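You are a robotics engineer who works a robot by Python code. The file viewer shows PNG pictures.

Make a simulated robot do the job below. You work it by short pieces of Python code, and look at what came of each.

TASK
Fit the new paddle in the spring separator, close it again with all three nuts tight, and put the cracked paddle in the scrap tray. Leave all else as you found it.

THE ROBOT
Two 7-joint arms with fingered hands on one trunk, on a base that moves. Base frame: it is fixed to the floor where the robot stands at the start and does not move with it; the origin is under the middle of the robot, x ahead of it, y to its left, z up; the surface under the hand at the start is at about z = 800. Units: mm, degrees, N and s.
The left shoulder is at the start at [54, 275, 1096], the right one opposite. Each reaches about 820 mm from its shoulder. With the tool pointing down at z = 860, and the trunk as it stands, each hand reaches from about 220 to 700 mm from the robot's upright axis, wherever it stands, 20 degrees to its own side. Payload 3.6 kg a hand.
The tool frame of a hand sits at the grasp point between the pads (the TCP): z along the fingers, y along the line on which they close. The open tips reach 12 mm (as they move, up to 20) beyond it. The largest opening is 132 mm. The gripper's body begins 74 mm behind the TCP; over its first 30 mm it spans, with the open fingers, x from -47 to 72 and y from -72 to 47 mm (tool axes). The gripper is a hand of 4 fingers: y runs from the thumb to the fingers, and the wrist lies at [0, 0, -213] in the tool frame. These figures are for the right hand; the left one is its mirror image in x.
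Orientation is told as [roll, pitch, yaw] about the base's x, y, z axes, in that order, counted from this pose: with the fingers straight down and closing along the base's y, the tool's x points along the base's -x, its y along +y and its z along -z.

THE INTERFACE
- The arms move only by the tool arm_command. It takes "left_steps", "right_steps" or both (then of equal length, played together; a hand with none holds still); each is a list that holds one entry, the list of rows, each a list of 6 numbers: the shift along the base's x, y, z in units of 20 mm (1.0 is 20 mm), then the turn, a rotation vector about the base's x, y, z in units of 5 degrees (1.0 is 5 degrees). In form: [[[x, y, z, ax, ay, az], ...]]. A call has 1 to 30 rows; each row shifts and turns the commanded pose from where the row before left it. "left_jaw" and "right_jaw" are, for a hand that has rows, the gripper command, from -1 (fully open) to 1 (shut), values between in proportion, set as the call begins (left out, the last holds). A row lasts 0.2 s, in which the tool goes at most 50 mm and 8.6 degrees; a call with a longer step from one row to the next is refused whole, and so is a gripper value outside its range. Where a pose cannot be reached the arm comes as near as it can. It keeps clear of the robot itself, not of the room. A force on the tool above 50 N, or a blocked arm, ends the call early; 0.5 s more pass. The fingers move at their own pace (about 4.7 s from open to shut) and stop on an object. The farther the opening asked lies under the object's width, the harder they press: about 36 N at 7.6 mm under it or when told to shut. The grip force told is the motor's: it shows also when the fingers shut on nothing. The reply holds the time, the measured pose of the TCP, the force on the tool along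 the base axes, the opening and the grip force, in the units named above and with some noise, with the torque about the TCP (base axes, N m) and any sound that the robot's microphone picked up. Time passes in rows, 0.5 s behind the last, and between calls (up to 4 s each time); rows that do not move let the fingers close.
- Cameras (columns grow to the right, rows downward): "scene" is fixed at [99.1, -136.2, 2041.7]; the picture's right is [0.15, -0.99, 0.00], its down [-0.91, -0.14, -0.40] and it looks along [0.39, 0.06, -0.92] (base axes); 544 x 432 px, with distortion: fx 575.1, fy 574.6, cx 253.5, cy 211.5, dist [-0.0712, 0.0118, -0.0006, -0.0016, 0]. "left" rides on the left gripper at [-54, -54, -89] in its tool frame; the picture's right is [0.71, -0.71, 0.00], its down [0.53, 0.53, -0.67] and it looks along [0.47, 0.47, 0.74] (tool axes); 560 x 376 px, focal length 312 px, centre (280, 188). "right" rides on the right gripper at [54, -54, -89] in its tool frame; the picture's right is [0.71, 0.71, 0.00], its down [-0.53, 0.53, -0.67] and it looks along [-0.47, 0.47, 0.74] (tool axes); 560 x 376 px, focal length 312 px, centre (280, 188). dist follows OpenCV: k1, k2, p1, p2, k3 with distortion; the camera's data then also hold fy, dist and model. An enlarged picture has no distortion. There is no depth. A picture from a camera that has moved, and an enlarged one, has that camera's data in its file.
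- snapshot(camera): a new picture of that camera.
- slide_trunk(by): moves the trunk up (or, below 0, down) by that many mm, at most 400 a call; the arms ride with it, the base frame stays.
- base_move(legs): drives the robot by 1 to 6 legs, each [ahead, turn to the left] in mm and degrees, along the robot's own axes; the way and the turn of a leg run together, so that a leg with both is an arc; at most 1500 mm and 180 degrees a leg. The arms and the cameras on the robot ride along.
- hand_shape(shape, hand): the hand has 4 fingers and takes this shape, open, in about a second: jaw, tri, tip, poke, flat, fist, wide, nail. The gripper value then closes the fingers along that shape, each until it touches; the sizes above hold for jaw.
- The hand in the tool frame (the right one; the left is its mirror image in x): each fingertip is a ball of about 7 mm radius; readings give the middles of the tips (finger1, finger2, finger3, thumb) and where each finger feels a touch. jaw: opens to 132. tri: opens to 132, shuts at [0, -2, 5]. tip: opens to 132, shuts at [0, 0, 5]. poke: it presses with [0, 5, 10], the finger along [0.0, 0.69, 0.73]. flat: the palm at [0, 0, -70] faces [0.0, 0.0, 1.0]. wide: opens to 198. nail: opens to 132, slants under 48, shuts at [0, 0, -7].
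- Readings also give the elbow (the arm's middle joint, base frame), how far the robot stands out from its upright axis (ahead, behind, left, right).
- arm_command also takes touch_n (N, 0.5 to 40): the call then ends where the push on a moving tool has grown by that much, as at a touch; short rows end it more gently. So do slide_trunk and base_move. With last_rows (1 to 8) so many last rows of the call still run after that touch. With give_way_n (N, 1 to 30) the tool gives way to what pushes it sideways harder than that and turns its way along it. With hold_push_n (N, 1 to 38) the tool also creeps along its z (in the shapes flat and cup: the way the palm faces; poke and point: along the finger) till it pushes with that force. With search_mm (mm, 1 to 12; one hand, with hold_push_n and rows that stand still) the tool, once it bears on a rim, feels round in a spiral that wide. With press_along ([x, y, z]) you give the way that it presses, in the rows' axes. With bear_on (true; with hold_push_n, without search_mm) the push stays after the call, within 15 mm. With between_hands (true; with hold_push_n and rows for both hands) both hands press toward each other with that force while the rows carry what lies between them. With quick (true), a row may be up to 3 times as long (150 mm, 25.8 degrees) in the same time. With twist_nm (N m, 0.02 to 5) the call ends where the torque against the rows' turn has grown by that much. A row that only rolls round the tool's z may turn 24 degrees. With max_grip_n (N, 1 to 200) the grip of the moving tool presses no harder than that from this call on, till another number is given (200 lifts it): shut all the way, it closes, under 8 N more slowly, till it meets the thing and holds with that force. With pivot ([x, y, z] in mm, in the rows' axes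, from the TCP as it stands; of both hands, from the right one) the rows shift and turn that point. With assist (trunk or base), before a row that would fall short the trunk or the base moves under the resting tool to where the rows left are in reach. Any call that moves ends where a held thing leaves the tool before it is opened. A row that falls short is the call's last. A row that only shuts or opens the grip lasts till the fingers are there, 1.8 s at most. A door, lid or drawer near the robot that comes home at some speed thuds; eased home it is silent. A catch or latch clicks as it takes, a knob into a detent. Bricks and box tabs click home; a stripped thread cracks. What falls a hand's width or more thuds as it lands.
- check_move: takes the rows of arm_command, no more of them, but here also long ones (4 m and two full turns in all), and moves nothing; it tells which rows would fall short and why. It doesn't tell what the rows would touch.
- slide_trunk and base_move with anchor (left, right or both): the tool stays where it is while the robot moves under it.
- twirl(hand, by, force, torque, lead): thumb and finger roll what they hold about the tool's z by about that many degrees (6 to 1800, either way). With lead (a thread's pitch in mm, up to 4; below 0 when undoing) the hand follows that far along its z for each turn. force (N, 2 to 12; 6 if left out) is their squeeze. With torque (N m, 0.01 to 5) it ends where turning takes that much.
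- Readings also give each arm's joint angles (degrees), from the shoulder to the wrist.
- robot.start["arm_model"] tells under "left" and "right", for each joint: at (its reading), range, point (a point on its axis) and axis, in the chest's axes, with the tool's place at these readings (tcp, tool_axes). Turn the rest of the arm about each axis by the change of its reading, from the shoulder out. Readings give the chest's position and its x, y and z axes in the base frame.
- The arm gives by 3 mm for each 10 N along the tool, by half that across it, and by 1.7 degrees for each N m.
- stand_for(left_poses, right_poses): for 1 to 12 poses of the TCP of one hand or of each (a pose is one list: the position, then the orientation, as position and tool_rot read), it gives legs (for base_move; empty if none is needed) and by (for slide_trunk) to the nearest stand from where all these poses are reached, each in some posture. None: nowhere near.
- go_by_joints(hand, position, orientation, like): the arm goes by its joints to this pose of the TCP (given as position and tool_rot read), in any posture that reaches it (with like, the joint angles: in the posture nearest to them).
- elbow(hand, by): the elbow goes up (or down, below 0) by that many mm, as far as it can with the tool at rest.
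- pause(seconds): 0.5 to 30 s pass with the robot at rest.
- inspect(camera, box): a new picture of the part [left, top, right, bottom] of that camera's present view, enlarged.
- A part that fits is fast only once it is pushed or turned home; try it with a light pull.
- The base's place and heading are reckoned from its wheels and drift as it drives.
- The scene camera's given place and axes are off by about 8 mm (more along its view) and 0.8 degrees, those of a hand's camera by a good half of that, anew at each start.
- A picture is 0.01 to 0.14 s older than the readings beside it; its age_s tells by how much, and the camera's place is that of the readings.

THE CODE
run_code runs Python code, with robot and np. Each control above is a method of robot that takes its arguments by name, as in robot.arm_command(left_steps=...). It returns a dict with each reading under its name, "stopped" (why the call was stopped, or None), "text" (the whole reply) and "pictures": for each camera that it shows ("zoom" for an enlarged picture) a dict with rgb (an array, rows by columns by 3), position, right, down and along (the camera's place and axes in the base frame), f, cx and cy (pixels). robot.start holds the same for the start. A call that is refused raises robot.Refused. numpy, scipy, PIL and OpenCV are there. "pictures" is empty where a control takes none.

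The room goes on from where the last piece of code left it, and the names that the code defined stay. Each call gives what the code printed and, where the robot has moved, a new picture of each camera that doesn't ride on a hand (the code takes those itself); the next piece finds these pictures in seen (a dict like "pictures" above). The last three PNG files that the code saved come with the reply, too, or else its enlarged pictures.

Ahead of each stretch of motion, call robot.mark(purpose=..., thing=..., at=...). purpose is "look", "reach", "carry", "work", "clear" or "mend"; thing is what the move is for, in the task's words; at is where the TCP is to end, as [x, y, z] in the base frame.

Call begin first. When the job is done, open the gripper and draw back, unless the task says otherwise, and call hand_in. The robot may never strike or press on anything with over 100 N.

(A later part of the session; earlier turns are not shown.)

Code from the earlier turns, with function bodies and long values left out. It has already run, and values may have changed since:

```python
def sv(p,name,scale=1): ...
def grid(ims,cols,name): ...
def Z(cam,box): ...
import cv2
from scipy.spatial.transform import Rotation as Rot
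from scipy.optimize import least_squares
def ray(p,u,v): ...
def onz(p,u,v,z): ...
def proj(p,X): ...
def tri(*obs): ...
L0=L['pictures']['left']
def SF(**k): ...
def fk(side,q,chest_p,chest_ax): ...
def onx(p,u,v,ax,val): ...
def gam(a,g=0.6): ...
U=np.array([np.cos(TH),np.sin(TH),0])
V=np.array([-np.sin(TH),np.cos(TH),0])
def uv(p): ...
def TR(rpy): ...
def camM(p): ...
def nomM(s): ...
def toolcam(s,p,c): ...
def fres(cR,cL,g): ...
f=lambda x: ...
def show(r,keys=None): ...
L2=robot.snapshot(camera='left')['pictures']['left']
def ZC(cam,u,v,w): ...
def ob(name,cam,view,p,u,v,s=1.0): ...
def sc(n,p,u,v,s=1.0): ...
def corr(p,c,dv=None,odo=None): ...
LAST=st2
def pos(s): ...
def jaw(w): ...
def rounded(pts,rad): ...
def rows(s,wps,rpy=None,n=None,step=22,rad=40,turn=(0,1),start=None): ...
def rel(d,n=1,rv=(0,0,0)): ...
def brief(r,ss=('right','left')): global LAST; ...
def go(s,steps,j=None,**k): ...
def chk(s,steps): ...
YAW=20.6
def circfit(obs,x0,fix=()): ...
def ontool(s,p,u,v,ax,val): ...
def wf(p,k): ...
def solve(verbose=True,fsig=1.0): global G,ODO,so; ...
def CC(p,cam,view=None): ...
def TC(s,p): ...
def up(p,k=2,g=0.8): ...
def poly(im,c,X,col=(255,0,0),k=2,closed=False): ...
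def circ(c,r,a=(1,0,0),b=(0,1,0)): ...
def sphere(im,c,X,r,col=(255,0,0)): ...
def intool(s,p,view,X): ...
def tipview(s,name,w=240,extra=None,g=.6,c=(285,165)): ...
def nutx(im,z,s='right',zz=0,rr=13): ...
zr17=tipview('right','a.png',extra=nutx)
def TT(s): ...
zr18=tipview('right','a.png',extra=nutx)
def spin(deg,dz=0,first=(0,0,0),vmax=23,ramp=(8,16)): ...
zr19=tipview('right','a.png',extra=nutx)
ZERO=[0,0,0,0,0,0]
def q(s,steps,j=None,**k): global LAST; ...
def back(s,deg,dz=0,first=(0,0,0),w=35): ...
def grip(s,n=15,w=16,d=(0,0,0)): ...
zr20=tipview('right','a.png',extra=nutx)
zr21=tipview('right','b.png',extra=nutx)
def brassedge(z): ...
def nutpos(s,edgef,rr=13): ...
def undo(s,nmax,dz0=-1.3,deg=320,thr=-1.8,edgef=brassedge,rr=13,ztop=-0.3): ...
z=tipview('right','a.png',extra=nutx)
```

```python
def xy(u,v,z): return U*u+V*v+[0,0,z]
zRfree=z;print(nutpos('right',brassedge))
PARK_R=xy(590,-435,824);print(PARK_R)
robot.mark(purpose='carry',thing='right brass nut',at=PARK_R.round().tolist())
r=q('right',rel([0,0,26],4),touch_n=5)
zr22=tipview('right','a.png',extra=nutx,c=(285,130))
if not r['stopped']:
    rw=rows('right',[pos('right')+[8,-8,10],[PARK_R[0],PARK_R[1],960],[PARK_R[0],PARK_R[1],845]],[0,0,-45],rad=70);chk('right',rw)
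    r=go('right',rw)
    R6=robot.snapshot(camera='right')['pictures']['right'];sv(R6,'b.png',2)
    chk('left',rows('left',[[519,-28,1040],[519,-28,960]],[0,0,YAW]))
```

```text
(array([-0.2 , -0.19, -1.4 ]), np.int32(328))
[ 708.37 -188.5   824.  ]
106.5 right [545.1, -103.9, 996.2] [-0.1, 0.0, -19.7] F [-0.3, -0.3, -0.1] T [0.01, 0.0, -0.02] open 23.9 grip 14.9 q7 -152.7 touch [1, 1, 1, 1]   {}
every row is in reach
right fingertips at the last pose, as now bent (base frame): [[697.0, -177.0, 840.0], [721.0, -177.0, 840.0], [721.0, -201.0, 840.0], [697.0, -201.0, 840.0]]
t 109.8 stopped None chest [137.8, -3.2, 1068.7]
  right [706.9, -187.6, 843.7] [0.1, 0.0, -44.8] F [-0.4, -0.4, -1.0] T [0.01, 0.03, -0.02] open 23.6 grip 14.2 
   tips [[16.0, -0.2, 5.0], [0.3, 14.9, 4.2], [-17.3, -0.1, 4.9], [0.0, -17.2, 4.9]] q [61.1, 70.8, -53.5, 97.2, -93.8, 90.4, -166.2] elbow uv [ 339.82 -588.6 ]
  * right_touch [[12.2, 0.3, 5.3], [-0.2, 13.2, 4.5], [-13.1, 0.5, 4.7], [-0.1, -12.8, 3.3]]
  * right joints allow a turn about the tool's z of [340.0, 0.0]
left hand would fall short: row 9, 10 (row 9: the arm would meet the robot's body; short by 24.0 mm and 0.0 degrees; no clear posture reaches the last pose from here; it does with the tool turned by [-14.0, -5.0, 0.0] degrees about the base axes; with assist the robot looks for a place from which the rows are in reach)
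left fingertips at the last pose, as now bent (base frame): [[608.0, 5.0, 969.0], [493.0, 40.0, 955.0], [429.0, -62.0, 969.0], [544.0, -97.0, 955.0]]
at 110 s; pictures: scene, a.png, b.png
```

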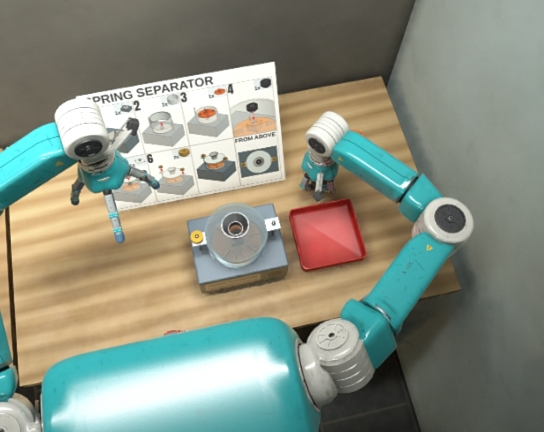

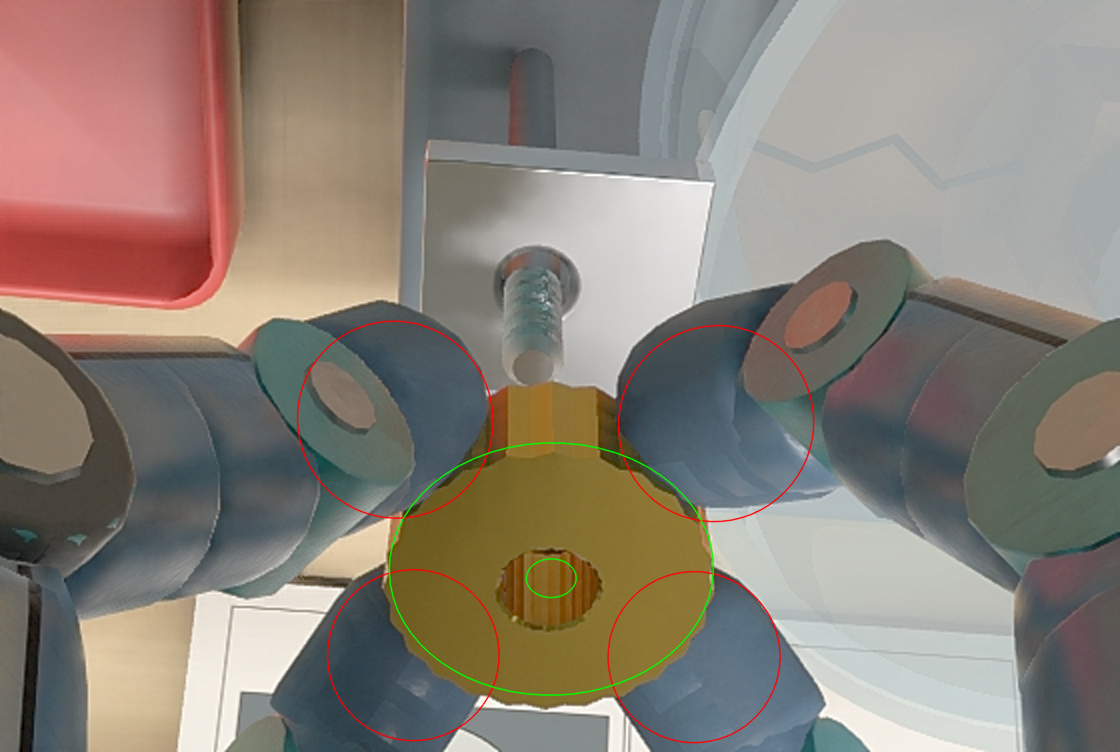

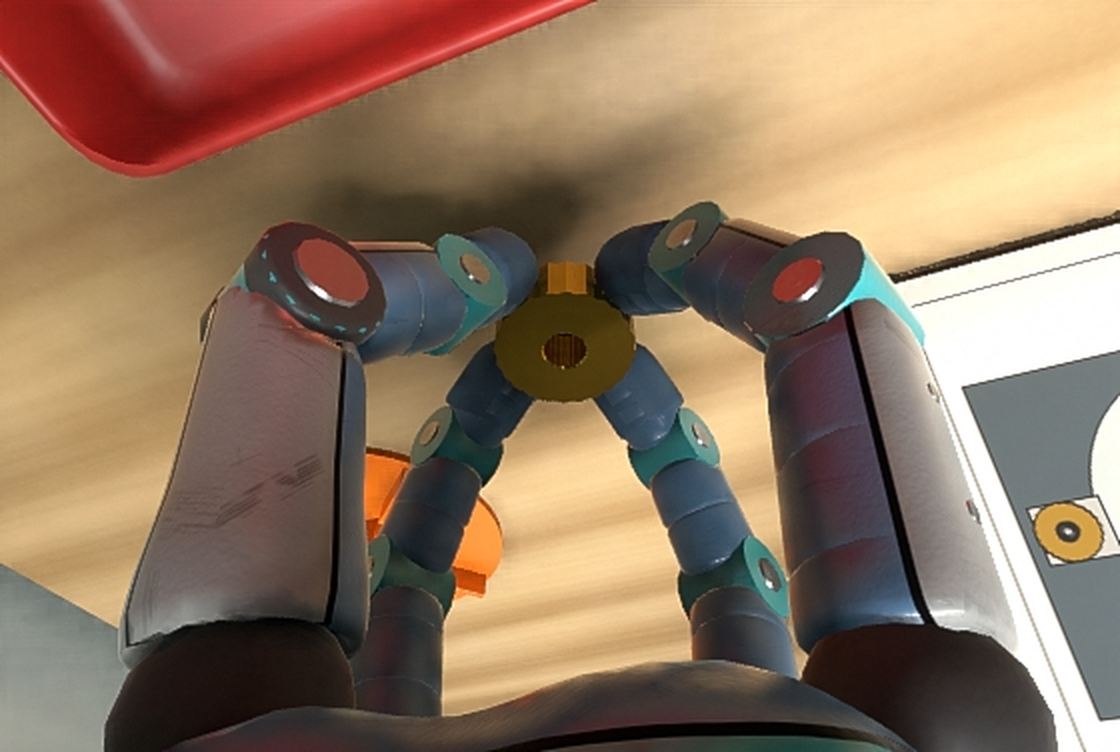

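```python
r=q('right',[rel([0,0,-12],3)[0]+rel([0,0,-24],12)[0]],touch_n=2)
print(r['text'])
z=tipview('right','a.png',extra=nutx,c=(285,130))
```

```text
113.3 right [708.2, -188.7, 813.3] [0.1, 0.0, -44.8] F [0.4, 0.8, 0.0] T [0.0, -0.02, 0.0] open 23.7 grip 15.4 q7 -166.7 touch [1, 1, 1, 1] STOP stopped in row 15 (right hand): the force on the tool changed by as much as was asked; the commanded pose now lies on the row's line, as far along as the tool got {}
time: 113.3
left_position: [496.8, 182.3, 1114.5]
left_tool_rot: [0.0, 0.1, 20.7]
left_force: [-0.6, -1.4, 0.4]
left_wrist_torque: [-0.01, 0.0, 0.02]
left_opening: 131.8
left_grip_force: 0.1
left_shape: tip
left_fingertips: [[-96.2, 0.3, -9.2], [0.6, 72.8, 5.6], [96.2, 0.7, -8.6], [0.2, -73.6, 4.3]]
left_joint angles: [109.3, 33.2, -55.2, 83.5, -71.9, 112.7, -9.5]
left_elbow: [343.2, 392.5, 1209.7]
right_position: [708.2, -188.7, 813.3]
right_tool_rot: [0.1, 0.0, -44.8]
right_force: [0.4, 0.8, 0.0]
right_wrist_torque: [0.0, -0.02, 0.0]
right_opening: 23.7
right_grip_force: 15.4
right_shape: jaw
right_fingertips: [[16.0, -0.2, 5.0], [0.3, 14.9, 4.2], [-17.3, -0.1, 4.9], [-0.7, -17.2, 4.2]]
right_touch: [[13.4, 0.6, 5.7], [0.4, 13.0, 3.8], [-12.7, 0.6, 5.4], [0.5, -13.5, 3.9]]
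right_joint angles: [59.2, 69.5, -56.2, 96.0, -96.0, 86.5, -166.7]
right_elbow: [534.3, -418.9, 1045.1]
right joints allow a turn about the tool's z of: [340.0, 0.0]
trunk travel left (down, up): [-349.0, 327.0]
robot x, y, heading: [125.2, -5.8, 20.8]
stands out: [535.0, 260.0, 369.0, 597.0]
chest position: [136.4, -2.9, 1071.9]
chest axes: [[0.9338, 0.3519, -0.0641], [-0.3527, 0.9358, 0.0], [0.0599, 0.0226, 0.9979]]
stopped in row 15 (right hand): the force on the tool changed by as much as was asked; the commanded pose now lies on the row's line, as far along as the tool got
at 113 s; pictures: scene, a.png
```

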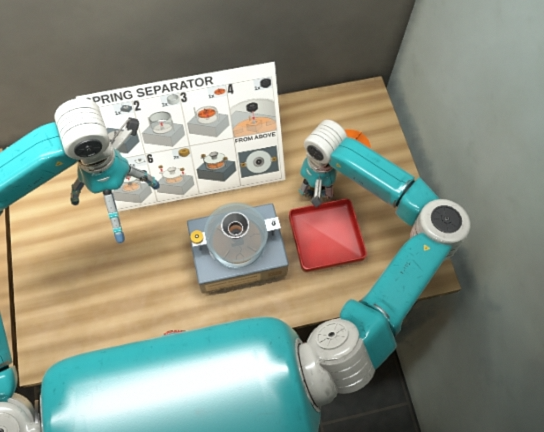

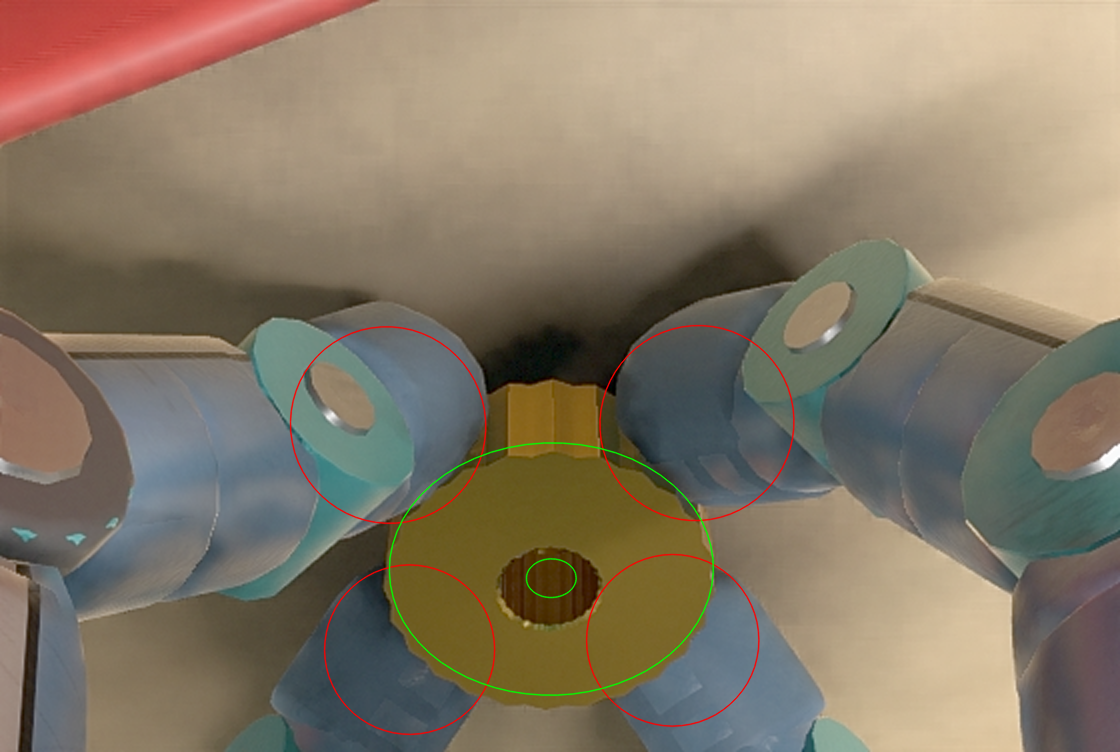

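```python
PARK_R=np.array([708.2,-188.7,813.3]);PARK_R_cam=z['position'].copy()
robot.mark(purpose='clear',thing='right brass nut',at=[708,-189,860])
r=q('right',[[ZERO]],jaw(37))
zpr=tipview('right','a.png',extra=nutx);print(nutpos('right',brassedge))
robot.mark(purpose='reach',thing='left brass nut',at=[490,46,963])
r=brief(robot.hand_shape(shape='jaw',hand='left'),('left',))
def ik(s,P,rpy,q0):
    cp=np.array(LAST['chest position']);ca=LAST['chest axes'];T=TR(rpy);q0=np.array(q0,float)
    def f(qq):
        p,Tq,_=fk(s,qq,cp,ca);return np.r_[p-P,np.degrees(Rot.from_matrix(Tq@T.T).as_rotvec())*5,(qq-q0)[:6]*0.02]
    so=least_squares(f,q0);return so.x,uv(fk(s,so.x,cp,ca)[2][3])
print(ik('left',[490,46,1005],[0,0,20.7],LAST['left_joint angles']))
print(ik('right',[518,-29,960],[0,0,20.7],[94,74,-70,127,-72,89,163]))
print(ik('right',xy(480,0,820),[0,0,20.7],[94,74,-70,127,-72,89,163]))
chk('right',rows('right',[[708,-189,1030],xy(480,0,1030),xy(480,0,820)],[0,0,-60]))
```

```text
114.8 right [707.7, -189.0, 813.7] [0.1, 0.1, -44.8] F [0.1, 0.05, 1.06] T [-0.01, -0.02, -0.03] open 36.9 grip 0.1 q7 -166.7 touch [0, 0, 1, 1]   {}
(array([-0.37, -0.36, -1.89]), np.int32(330))
t 115.8 stopped None chest [136.3, -2.9, 1071.9]
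  left [496.7, 182.3, 1114.6] [0.0, 0.1, 20.6] F [-1.0, 0.7, -0.3] T [0.0, 0.0, -0.04] open 131.9 grip 0.1 
   tips [[-73.4, 0.1, 4.4], [0.6, 72.8, 5.6], [74.0, 0.5, 5.1], [0.2, -73.6, 4.3]] q [109.4, 33.2, -55.2, 83.5, -71.9, 112.7, -9.5] elbow uv [463.17 239.41]
  * right_touch [None, [-1.3, 24.2, 13.5], [-25.3, -0.8, 13.5], None]
(array([106.16,  13.96, -61.96,  83.98, -80.09, 100.81,   3.88]), array([467.09, 146.59]))
(array([ 97.11,  59.06, -71.43, 122.82, -74.27,  88.9 , 174.61]), array([ 412.43, -500.23]))
(array([ 94.45,  14.56, -83.33,  91.22, -90.35,  79.51, 185.04]), array([ 471.9 , -284.55]))
right hand would fall short: row 19, 20, 21, 22, 23, 24, 25, 26, 27, 28, 29, 30 (row 19: the arm would meet the other arm; short by 9.0 mm and 0.0 degrees; another posture of the arm reaches the last pose; with assist the robot looks for a place from which the rows are in reach)
right fingertips at the last pose, as now bent (base frame): [[435.0, 198.0, 814.0], [469.0, 188.0, 814.0], [460.0, 154.0, 814.0], [426.0, 163.0, 814.0]]
at 116 s; pictures: scene, a.png
```

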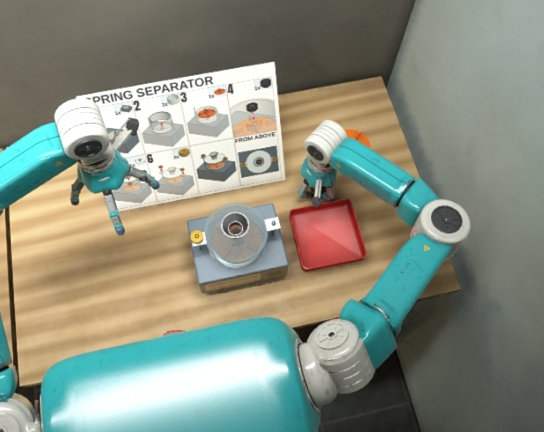

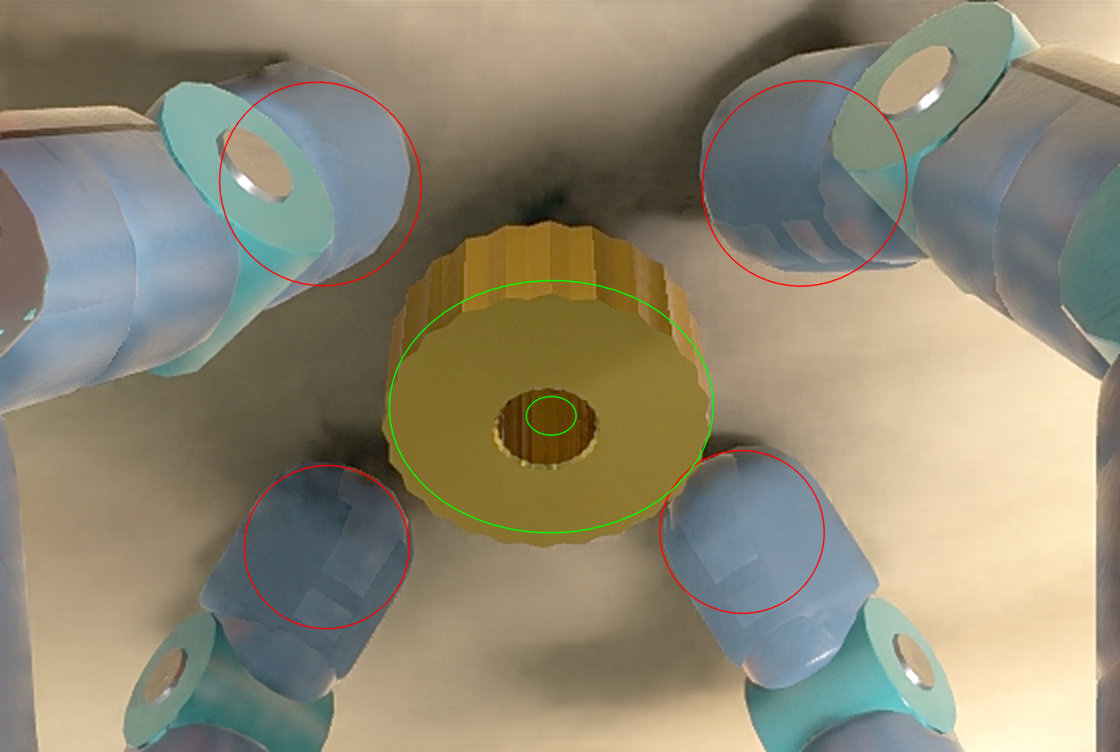

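```python
robot.mark(purpose='reach',thing='left brass nut',at=[490,46,963])
def both(lw,rw,lj=None,rj=None,**k):
    a=dict(left_steps=lw,right_steps=rw)
    if lj is not None:a['left_jaw']=lj
    if rj is not None:a['right_jaw']=rj
    return brief(robot.arm_command(**a,**k))
for n in (20,30):
    lw=rows('left',[[490,46,1070],[490,46,1005]],[0,0,-142],n=n,rad=60)
    rw=rows('right',[[708,-189,930],xy(490,-400,1020)],[0,0,155.5],n=n,rad=70,turn=(0.15,1))
    t=robot.check_move(left_steps=lw,right_steps=rw)['text'];print(t,np.abs(lw[0]).max(0),np.abs(rw[0]).max(0))
    if 'short' in t:break
    try:
        r=both(lw,rw,jaw(36));break
    except robot.Refused as e:print('refused',e)
L3=robot.snapshot(camera='left')['pictures']['left'];R7=robot.snapshot(camera='right')['pictures']['right']
grid([L3['rgb'],R7['rgb']],2,'a.png')
zl1=tipview('left','b.png',extra=lambda im,z:poly(im,TC('left',z),[[0,0,0],[0,0,120]],(0,255,0)))
```

```text
every row is in reach
left fingertips at the last pose, as now bent (base frame): [[431.0, 0.0, 1000.0], [534.0, -12.0, 1000.0], [548.0, 91.0, 1000.0], [445.0, 103.0, 1000.0]]
right fingertips at the last pose, as now bent (base frame): [[626.0, -203.0, 1013.0], [593.0, -215.0, 1014.0], [581.0, -182.0, 1014.0], [614.0, -170.0, 1014.0]] [0.03 0.6  0.51 0.   0.   2.15] [0.56 0.02 0.76 0.   0.   2.48]
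refused row 6 steps farther than a row can; nothing moved
every row is in reach
left fingertips at the last pose, as now bent (base frame): [[431.0, -1.0, 1001.0], [534.0, -12.0, 1000.0], [548.0, 91.0, 1000.0], [444.0, 103.0, 1001.0]]
right fingertips at the last pose, as now bent (base frame): [[626.0, -203.0, 1014.0], [593.0, -215.0, 1014.0], [581.0, -182.0, 1014.0], [614.0, -170.0, 1014.0]] [0.02 0.4  0.34 0.   0.   1.43] [0.37 0.01 0.51 0.   0.   1.66]
t 122.6 stopped None chest [136.4, -3.0, 1071.8]
  right [603.9, -191.8, 1020.1] [0.2, 0.0, 155.6] F [0.1, -0.2, 1.0] T [0.01, -0.01, 0.01] open 36.0 grip 0.0 
   tips [[24.5, 0.6, 4.6], [-0.5, 25.7, 6.0], [-24.9, -0.6, 5.3], [-0.4, -25.5, 6.1]] q [78.1, 84.5, -46.8, 116.2, -70.7, 105.1, 9.0] elbow uv [ 301.87 -606.11]
  left [489.8, 45.9, 1004.9] [0.0, -0.3, -141.8] F [-0.7, 0.1, 0.8] T [-0.01, -0.03, 0.0] open 37.2 grip 0.0 
   tips [[-25.0, -0.3, 4.6], [0.6, 25.3, 4.8], [25.5, 0.6, 4.4], [0.6, -23.7, 5.4]] q [108.7, 15.2, -64.7, 84.2, -76.9, 98.2, -158.9] elbow uv [465.34 149.13]
  * left joints allow a turn about the tool's z of [10.0, -360.0]
  * right joints allow a turn about the tool's z of [160.0, -180.0]
at 123 s; pictures: scene, a.png, b.png
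```

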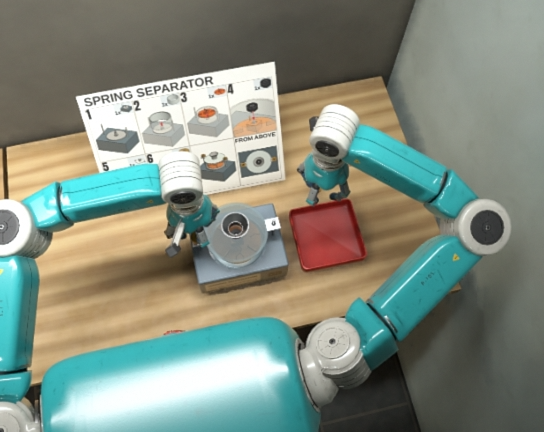

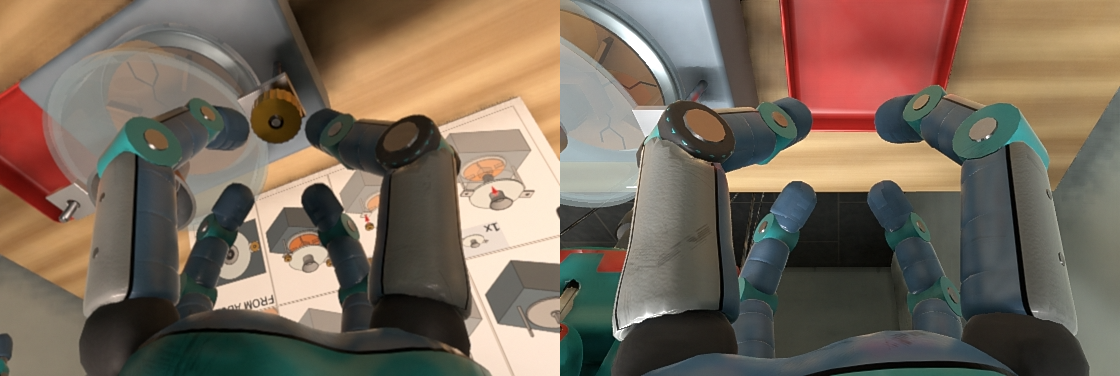

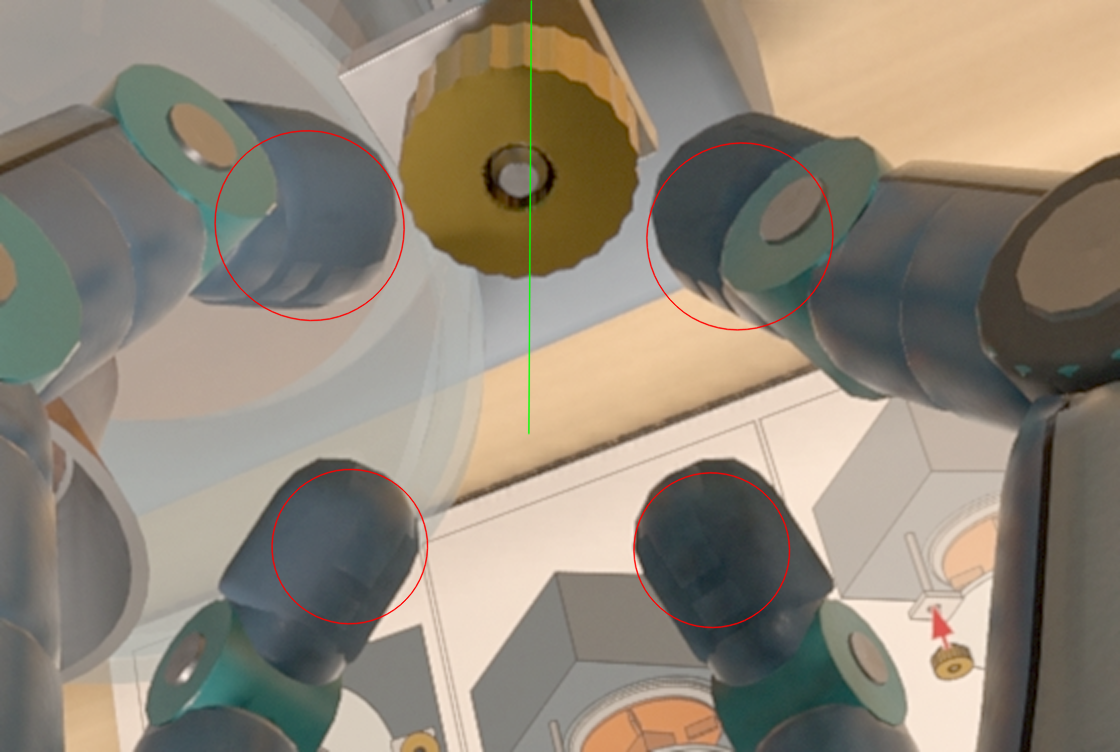

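```python
tl=TC('left',zl1)
xt=onx(tl,519/2,180/2,2,42);print(xt,circfit([(tl,[(402,175),(639,177),(521,65),(522,278),(436,247),(603,248)])],[0,0,42,13],fix=(3,)))
print(onz(CC(zl1,'left'),519/2,180/2,963))
zl2=ZC('left',75,205,100);sv(zl2,'b.png',2)
d=TT('left')@(xt-[0,0,0.3]);print(d)
if np.abs(d[:2]).max()<3:
    r=q('left',rows('left',[pos('left')+[d[0],d[1],-15],pos('left')+d],[0,0,-146],n=6),touch_n=4)
nutxl=lambda im,z:nutx(im,z,'left')
zl3=tipview('left','a.png',extra=nutxl);print(nutpos('left',brassedge))
```

```text
[-1.13  0.59 42.  ] (array([-0.55,  1.02, 43.77, 13.  ]), np.float64(0.14))
[488.89  43.95 963.  ]
[ -0.7   -1.3  -41.69]
124.7 left [488.6, 45.6, 964.3] [0.1, 0.5, -146.2] F [1.1, 0.2, -0.9] T [0.03, 0.0, 0.01] open 37.2 grip 0.1 q7 -161.7 touch []   {}
(array([-0.54,  0.54,  1.  ]), np.int32(296))
at 125 s; pictures: scene, b.png, a.png
```

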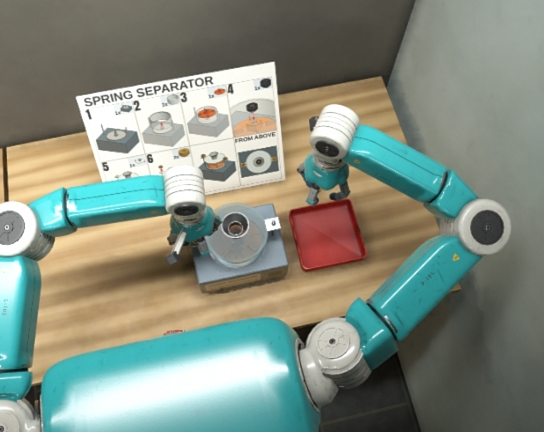

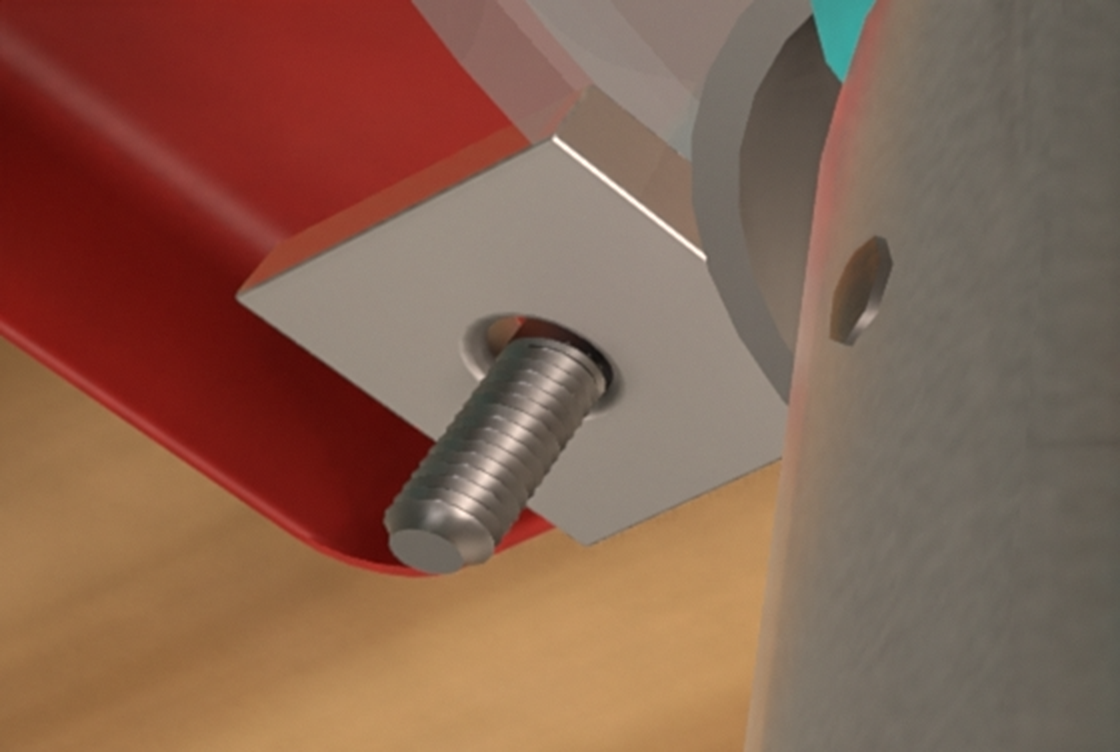

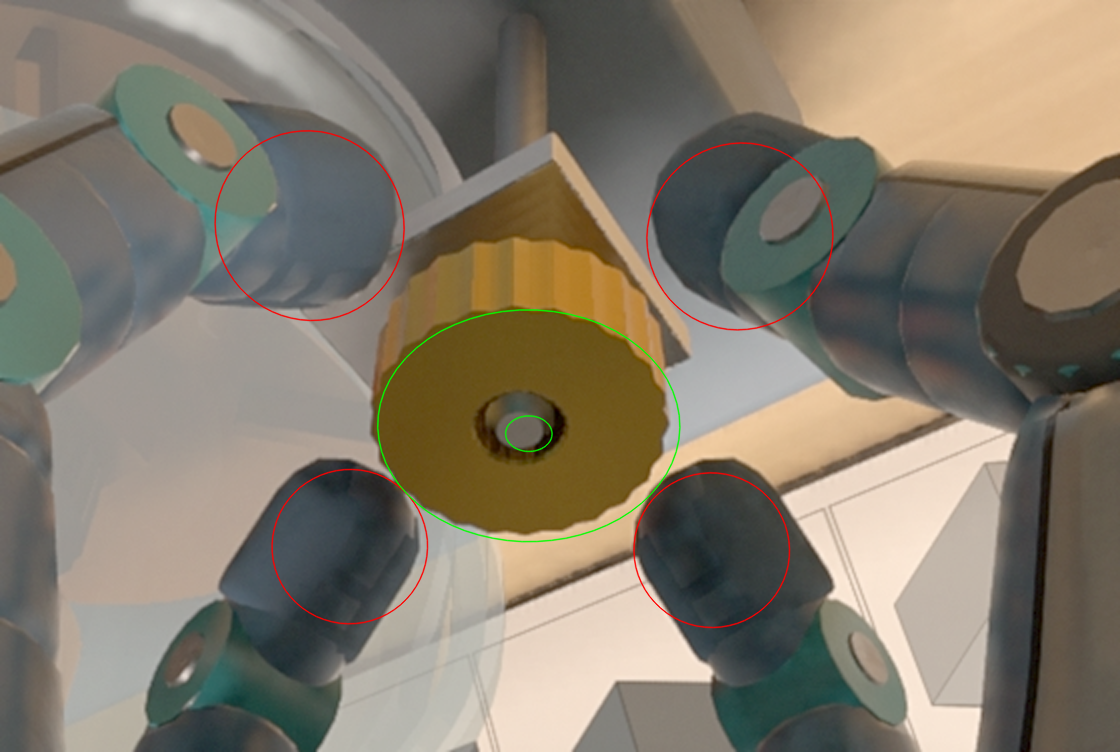

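```python
robot.mark(purpose='work',thing='left brass nut',at=[489,45,967])
t=robot.check_move(left_steps=spin(325,0.9))['text'];print(t)
r=q('left',rel(TT('left')@[-0.3,0.3,1.2],2),jaw(16),max_grip_n=15);print(r['left_fingertips'],r['left_touch'])
zl4=tipview('left','a.png',extra=nutxl)
if 'short' not in t:
    r=q('left',spin(325,0.9),twist_nm=0.7);print(r['left_fingertips'],r['left_touch'],r['left_joint angles'])
zl5=tipview('left','b.png',extra=nutxl);print(nutpos('left',brassedge))
```

```text
every row is in reach
left fingertips at the last pose, as now bent (base frame): [[464.0, 44.0, 960.0], [488.0, 19.0, 960.0], [514.0, 43.0, 960.0], [489.0, 68.0, 960.0]]
126.1 left [487.9, 44.0, 963.5] [0.0, 0.4, -146.3] F [-0.7, -1.5, -0.1] T [0.0, 0.03, -0.03] open 26.5 grip 10.5 q7 -161.6 touch [1, 1, 1, 1]   {}
[[-16.1, -0.1, 4.3], [-0.4, 17.1, 3.7], [19.0, 0.0, 4.0], [0.3, -18.3, 3.6]] [[-11.9, -0.2, 5.0], [0.7, 13.7, 3.7], [15.0, -0.5, 3.6], [1.4, -14.3, 3.6]]
129.8 left [487.7, 43.7, 964.2] [-0.3, -0.1, 179.2] F [-2.5, 2.4, -0.3] T [0.0, 0.02, 0.01] open 26.7 grip 14.2 q7 150.6 touch [1, 1, 1, 1]   {}
[[-16.1, -0.1, 4.3], [-0.2, 16.4, 3.5], [18.4, -0.1, 4.1], [0.3, -18.3, 3.6]] [[-13.5, -0.9, 4.3], [0.8, 12.4, 4.0], [14.5, -0.7, 4.1], [-1.3, -15.1, 4.1]] [131.6, 17.3, -100.0, 87.2, -49.0, 67.2, 150.6]
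(array([ 0.38, -0.38,  0.21]), np.int32(302))
at 130 s; pictures: scene, a.png, b.png
```

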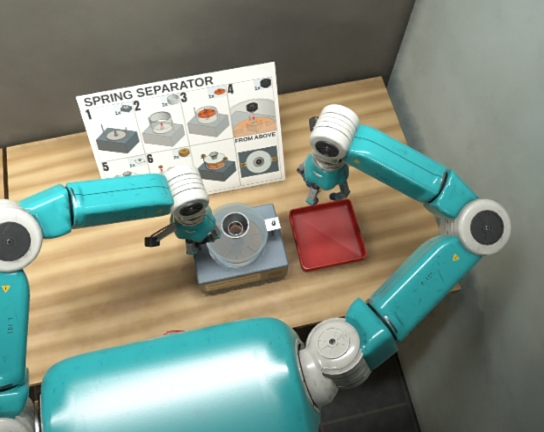

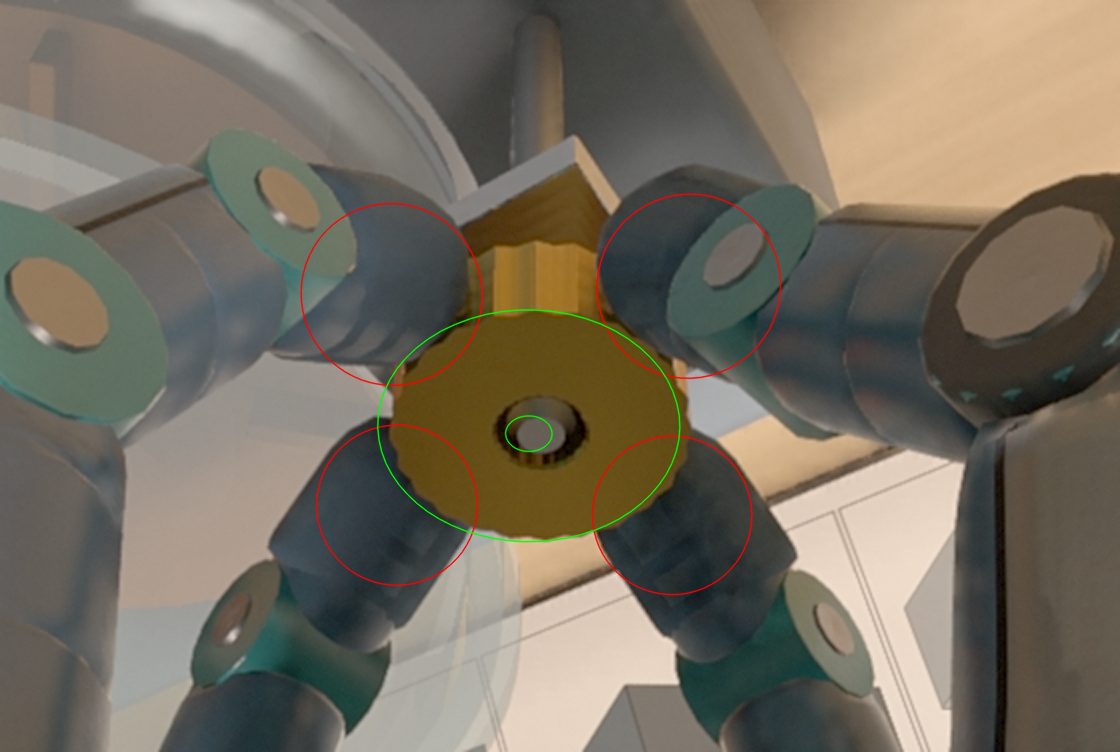

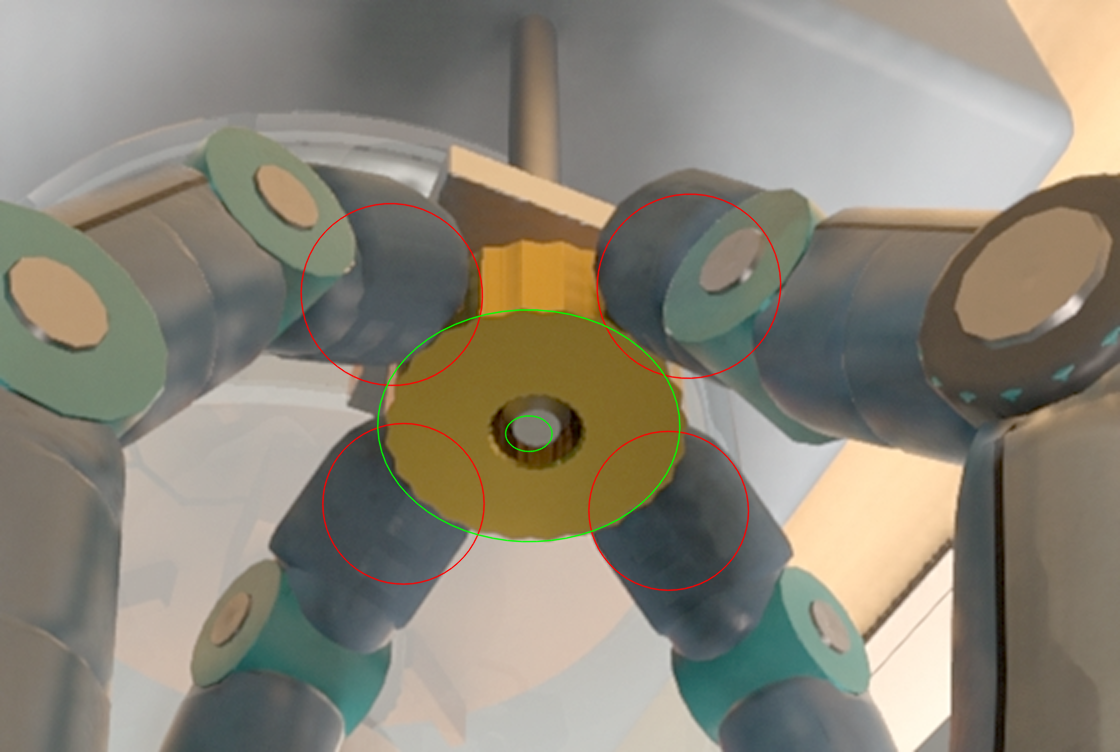

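```python
def stroke(s,deg,dz,dz0=0,pull=0,edgef=brassedge,rr=13,ztop=-0.5,first=(0,0,0),backdeg=None,twist=0.7,gn=15,w=35,gw=16):
    r=back(s,-deg if backdeg is None else backdeg,dz0,first,w=w)
    if r['stopped']:return None
    d=np.zeros(3)
    if edgef:
        x,ww=nutpos(s,edgef,rr);print('   nut',x,ww);x[2]-=ztop
        if np.abs(x).max()>3:return None
        d=TT(s)@np.where(np.abs(x)>0.7,x*0.6,0)
    r=grip(s,n=gn,w=gw,d=d)
    rw=spin(deg,dz)[0];rw[-1][2]+=pull/20
    r=q(s,[rw+([ZERO,ZERO] if pull else [])],twist_nm=twist)
    return None if r['stopped'] else r
for i in range(4):
    r=stroke('left',325,0.9,pull=1.5 if i==3 else 0,first=(-0.4,0.4,0) if i==0 else (0,0,0))
    if r is None:break
z=tipview('left','a.png',extra=nutxl);print(nutpos('left',brassedge),LAST['left_joint angles'])
```

```text
134.5 left [488.0, 43.6, 964.0] [0.0, 0.1, -146.4] F [0.4, 0.6, -0.2] T [0.02, -0.03, 0.01] open 36.0 grip 0.0 q7 -161.7 touch []   {}
   nut [ 0.56 -0.56 -1.63] 300
135.7 left [487.5, 44.1, 964.2] [0.0, 0.1, -146.2] F [-1.0, 0.6, -0.8] T [0.02, -0.01, 0.05] open 22.5 grip 10.7 q7 -161.4 touch [1, 1, 1, 1]   {}
139.3 left [488.4, 45.2, 963.3] [-0.2, 0.1, 179.1] F [2.8, 2.1, -0.4] T [0.02, 0.02, -0.02] open 24.0 grip 15.0 q7 151.3 touch [1, 1, 1, 1]   {}
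144.2 left [489.3, 43.9, 967.9] [-0.1, 0.2, -146.4] F [0.1, -0.6, 0.7] T [0.01, -0.03, 0.01] open 35.9 grip 0.0 q7 -161.7 touch []   {}
   nut [ 0.13 -0.13  0.47] 294
145.3 left [487.7, 44.5, 963.9] [0.0, 0.2, -146.0] F [-0.1, 1.0, -0.3] T [0.03, 0.01, 0.01] open 21.6 grip 10.5 q7 -161.4 touch [1, 1, 1, 1]   {}
148.9 left [489.1, 45.2, 965.9] [-0.1, -0.1, 179.0] F [0.6, 4.7, -0.5] T [0.04, 0.0, -0.02] open 22.2 grip 14.5 q7 151.6 touch [1, 1, 1, 1]   {}
154.3 left [487.6, 43.1, 965.6] [0.1, 0.3, -146.6] F [0.9, -0.9, -0.1] T [0.03, -0.06, 0.04] open 35.9 grip 0.0 q7 -161.6 touch []   {}
   nut [ 0.5  -0.5  -0.32] 294
155.7 left [488.0, 43.6, 965.3] [0.1, 0.2, -146.3] F [0.37, 0.38, 0.26] T [0.02, -0.02, -0.04] open 23.0 grip 10.1 q7 -161.4 touch [1, 1, 1, 1]   {}
159.3 left [489.0, 44.6, 968.3] [-0.1, 0.0, 178.8] F [-0.4, 2.2, 0.8] T [0.01, 0.0, -0.01] open 23.7 grip 15.7 q7 152.6 touch [1, 1, 1, 1]   {}
164.1 left [486.6, 44.0, 968.7] [-0.2, 0.1, -146.2] F [0.6, 1.0, 0.5] T [-0.02, -0.03, -0.02] open 36.3 grip 0.1 q7 -161.4 touch []   {}
   nut [ 0.68 -0.68  0.21] 292
165.4 left [487.0, 44.2, 968.2] [-0.2, 0.1, -146.0] F [0.6, 0.5, -0.3] T [0.02, 0.0, -0.04] open 23.4 grip 14.8 q7 -161.2 touch [1, 1, 1, 1]   {}
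169.5 left [487.9, 43.6, 969.2] [-0.1, -0.1, 178.8] F [-0.5, 1.67, -0.42] T [0.0, 0.02, 0.0] open 23.5 grip 14.8 q7 152.4 touch [1, 1, 1, 1]   {}
(array([ 0.32, -0.31, -0.06]), np.int32(300)) [128.8, 18.3, -95.7, 87.1, -52.8, 70.6, 152.4]
at 170 s; pictures: scene, a.png
```

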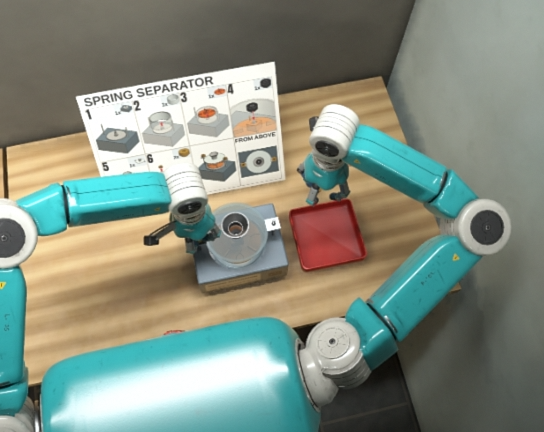

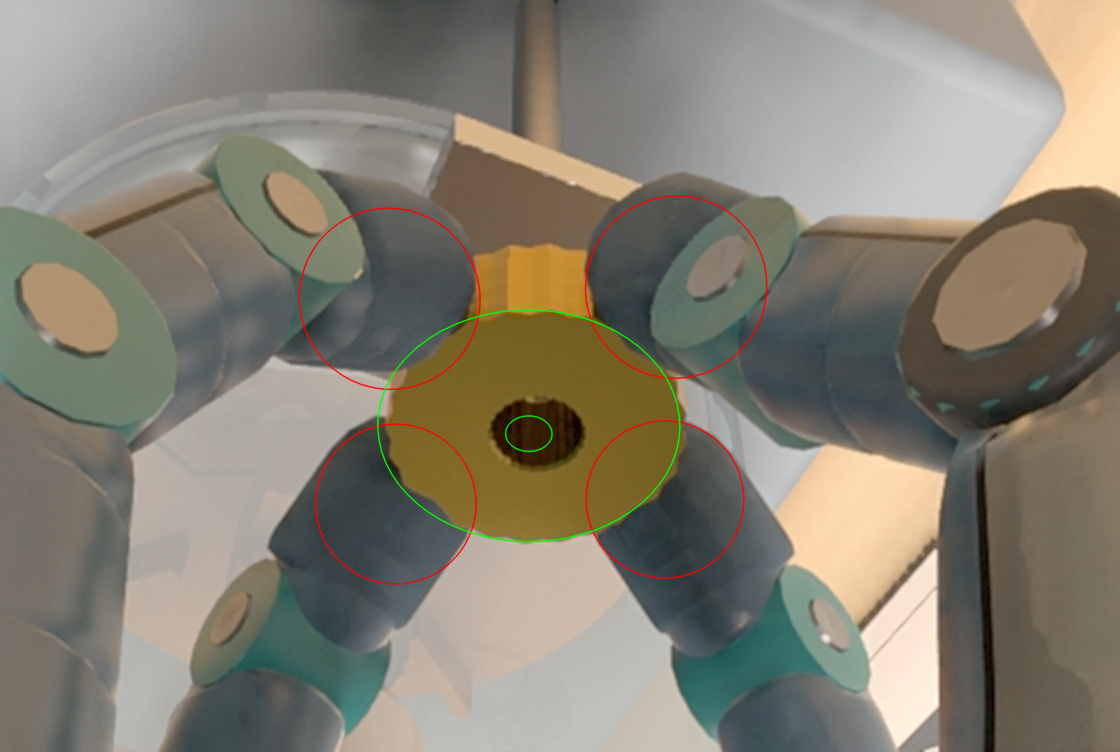

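```python
WAIT_L=xy(490,215,1000)
robot.mark(purpose='carry',thing='left brass nut',at=WAIT_L.round().tolist())
r=q('left',rel([0,0.3,28],4),touch_n=5)
zl6=tipview('left','a.png',extra=nutxl,c=(285,130));L_ABOVE=dict(pos=pos('left'),cam=zl6['position'],q=LAST['left_joint angles'],rot=LAST['left_tool_rot'])
print(uv(onz(L0,47,212,800)),uv(onz(L0,43,283,900)),uv(onz(L0,43,283,1000)),uv(onz(L2,45,315,900)),uv(onz(L2,20,360,800)))
print(ik('left',WAIT_L,[0,0,179],LAST['left_joint angles']))
```

```text
171.1 left [488.3, 43.9, 997.6] [-0.1, -0.1, 178.8] F [0.2, -0.6, -0.3] T [0.01, 0.01, 0.03] open 23.6 grip 15.1 q7 151.1 touch [1, 1, 1, 1]   {}
[664.24 377.53] [624.56 446.21] [561.43 238.42] [494.58 720.1 ] [ 416.52 1395.01]
(array([ 127.93,   80.12, -109.06,  122.43,  -61.69,   77.54,  125.85]), array([319.05, 443.42]))
at 171 s; pictures: scene, a.png
```

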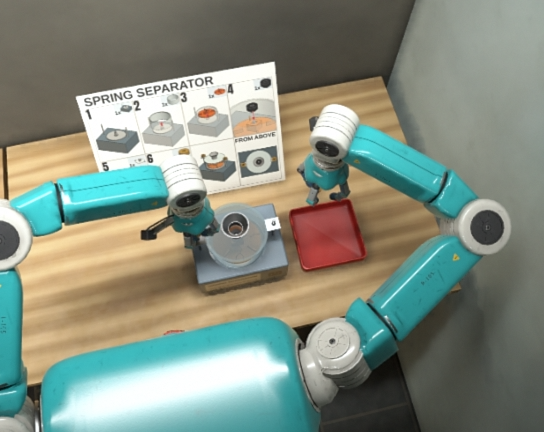

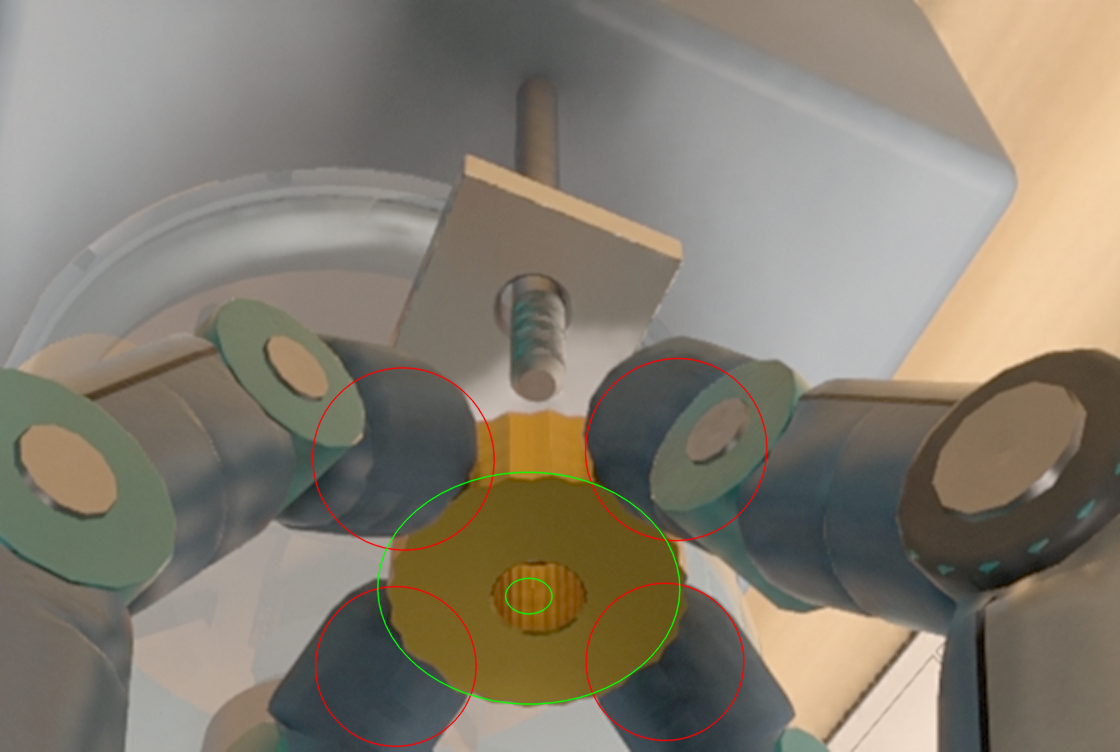

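```python
robot.mark(purpose='reach',thing='lid of the spring separator',at=[517,-29,964])
lw=rows('left',[WAIT_L],None,n=14);rw=rows('right',[[517,-29.4,1020],[517,-29.4,1004]],[0,0,155.5],n=14,rad=30)
t=robot.check_move(left_steps=lw,right_steps=rw)['text'];print(t)
if 'short' not in t: r=both(lw,rw,None,jaw(68))
R8=robot.snapshot(camera='right')['pictures']['right'];sv(R8,'a.png',2)
def funx(im,z):
    tc=TC('right',z);h=pos('right')[2]
    poly(im,tc,circ([0,0,h-984],28.3),(0,255,0));poly(im,tc,circ([0,0,h-947.5],16),(0,255,0));poly(im,tc,circ([0,0,h-947.5],66),(0,255,0))
zr23=tipview('right','b.png',w=300,extra=funx,c=(283,135))
```

```text
every row is in reach
left fingertips at the last pose, as now bent (base frame): [[362.0, 380.0, 997.0], [377.0, 363.0, 997.0], [395.0, 380.0, 996.0], [377.0, 397.0, 996.0]]
right fingertips at the last pose, as now bent (base frame): [[539.0, -40.0, 998.0], [506.0, -53.0, 998.0], [494.0, -19.0, 998.0], [527.0, -7.0, 997.0]]
t 174.4 stopped None chest [137.5, -1.9, 1070.8]
  right [516.9, -29.7, 1002.6] [-0.3, 0.2, 155.6] F [0.3, 1.2, 0.4] T [0.02, -0.01, -0.02] open 67.2 grip 0.0 
   tips [[40.5, -0.2, 5.2], [0.2, 40.9, 5.6], [-40.1, -0.4, 5.3], [0.3, -41.7, 5.3]] q [92.9, 56.4, -57.0, 120.5, -71.7, 100.5, 41.9] elbow uv [ 420.17 -499.23]
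  left [377.5, 380.2, 1002.1] [-0.1, -0.1, 178.8] F [-0.5, 0.2, 0.6] T [-0.01, 0.0, 0.02] open 23.6 grip 14.9 
   tips [[-15.9, 0.1, 3.8], [-0.4, 17.3, 4.0], [18.4, 0.2, 5.9], [0.2, -17.1, 4.6]] q [124.4, 80.9, -104.1, 122.2, -62.4, 79.9, 126.3] elbow uv [320.46 447.38]
  * left_touch [[-11.9, 0.1, 4.4], [-0.3, 12.7, 4.4], [14.0, 0.7, 4.9], [0.3, -12.6, 3.5]]
  * left joints allow a turn about the tool's z of [300.0, -50.0]
  * right joints allow a turn about the tool's z of [140.0, -210.0]
at 174 s; pictures: scene, a.png, b.png
```

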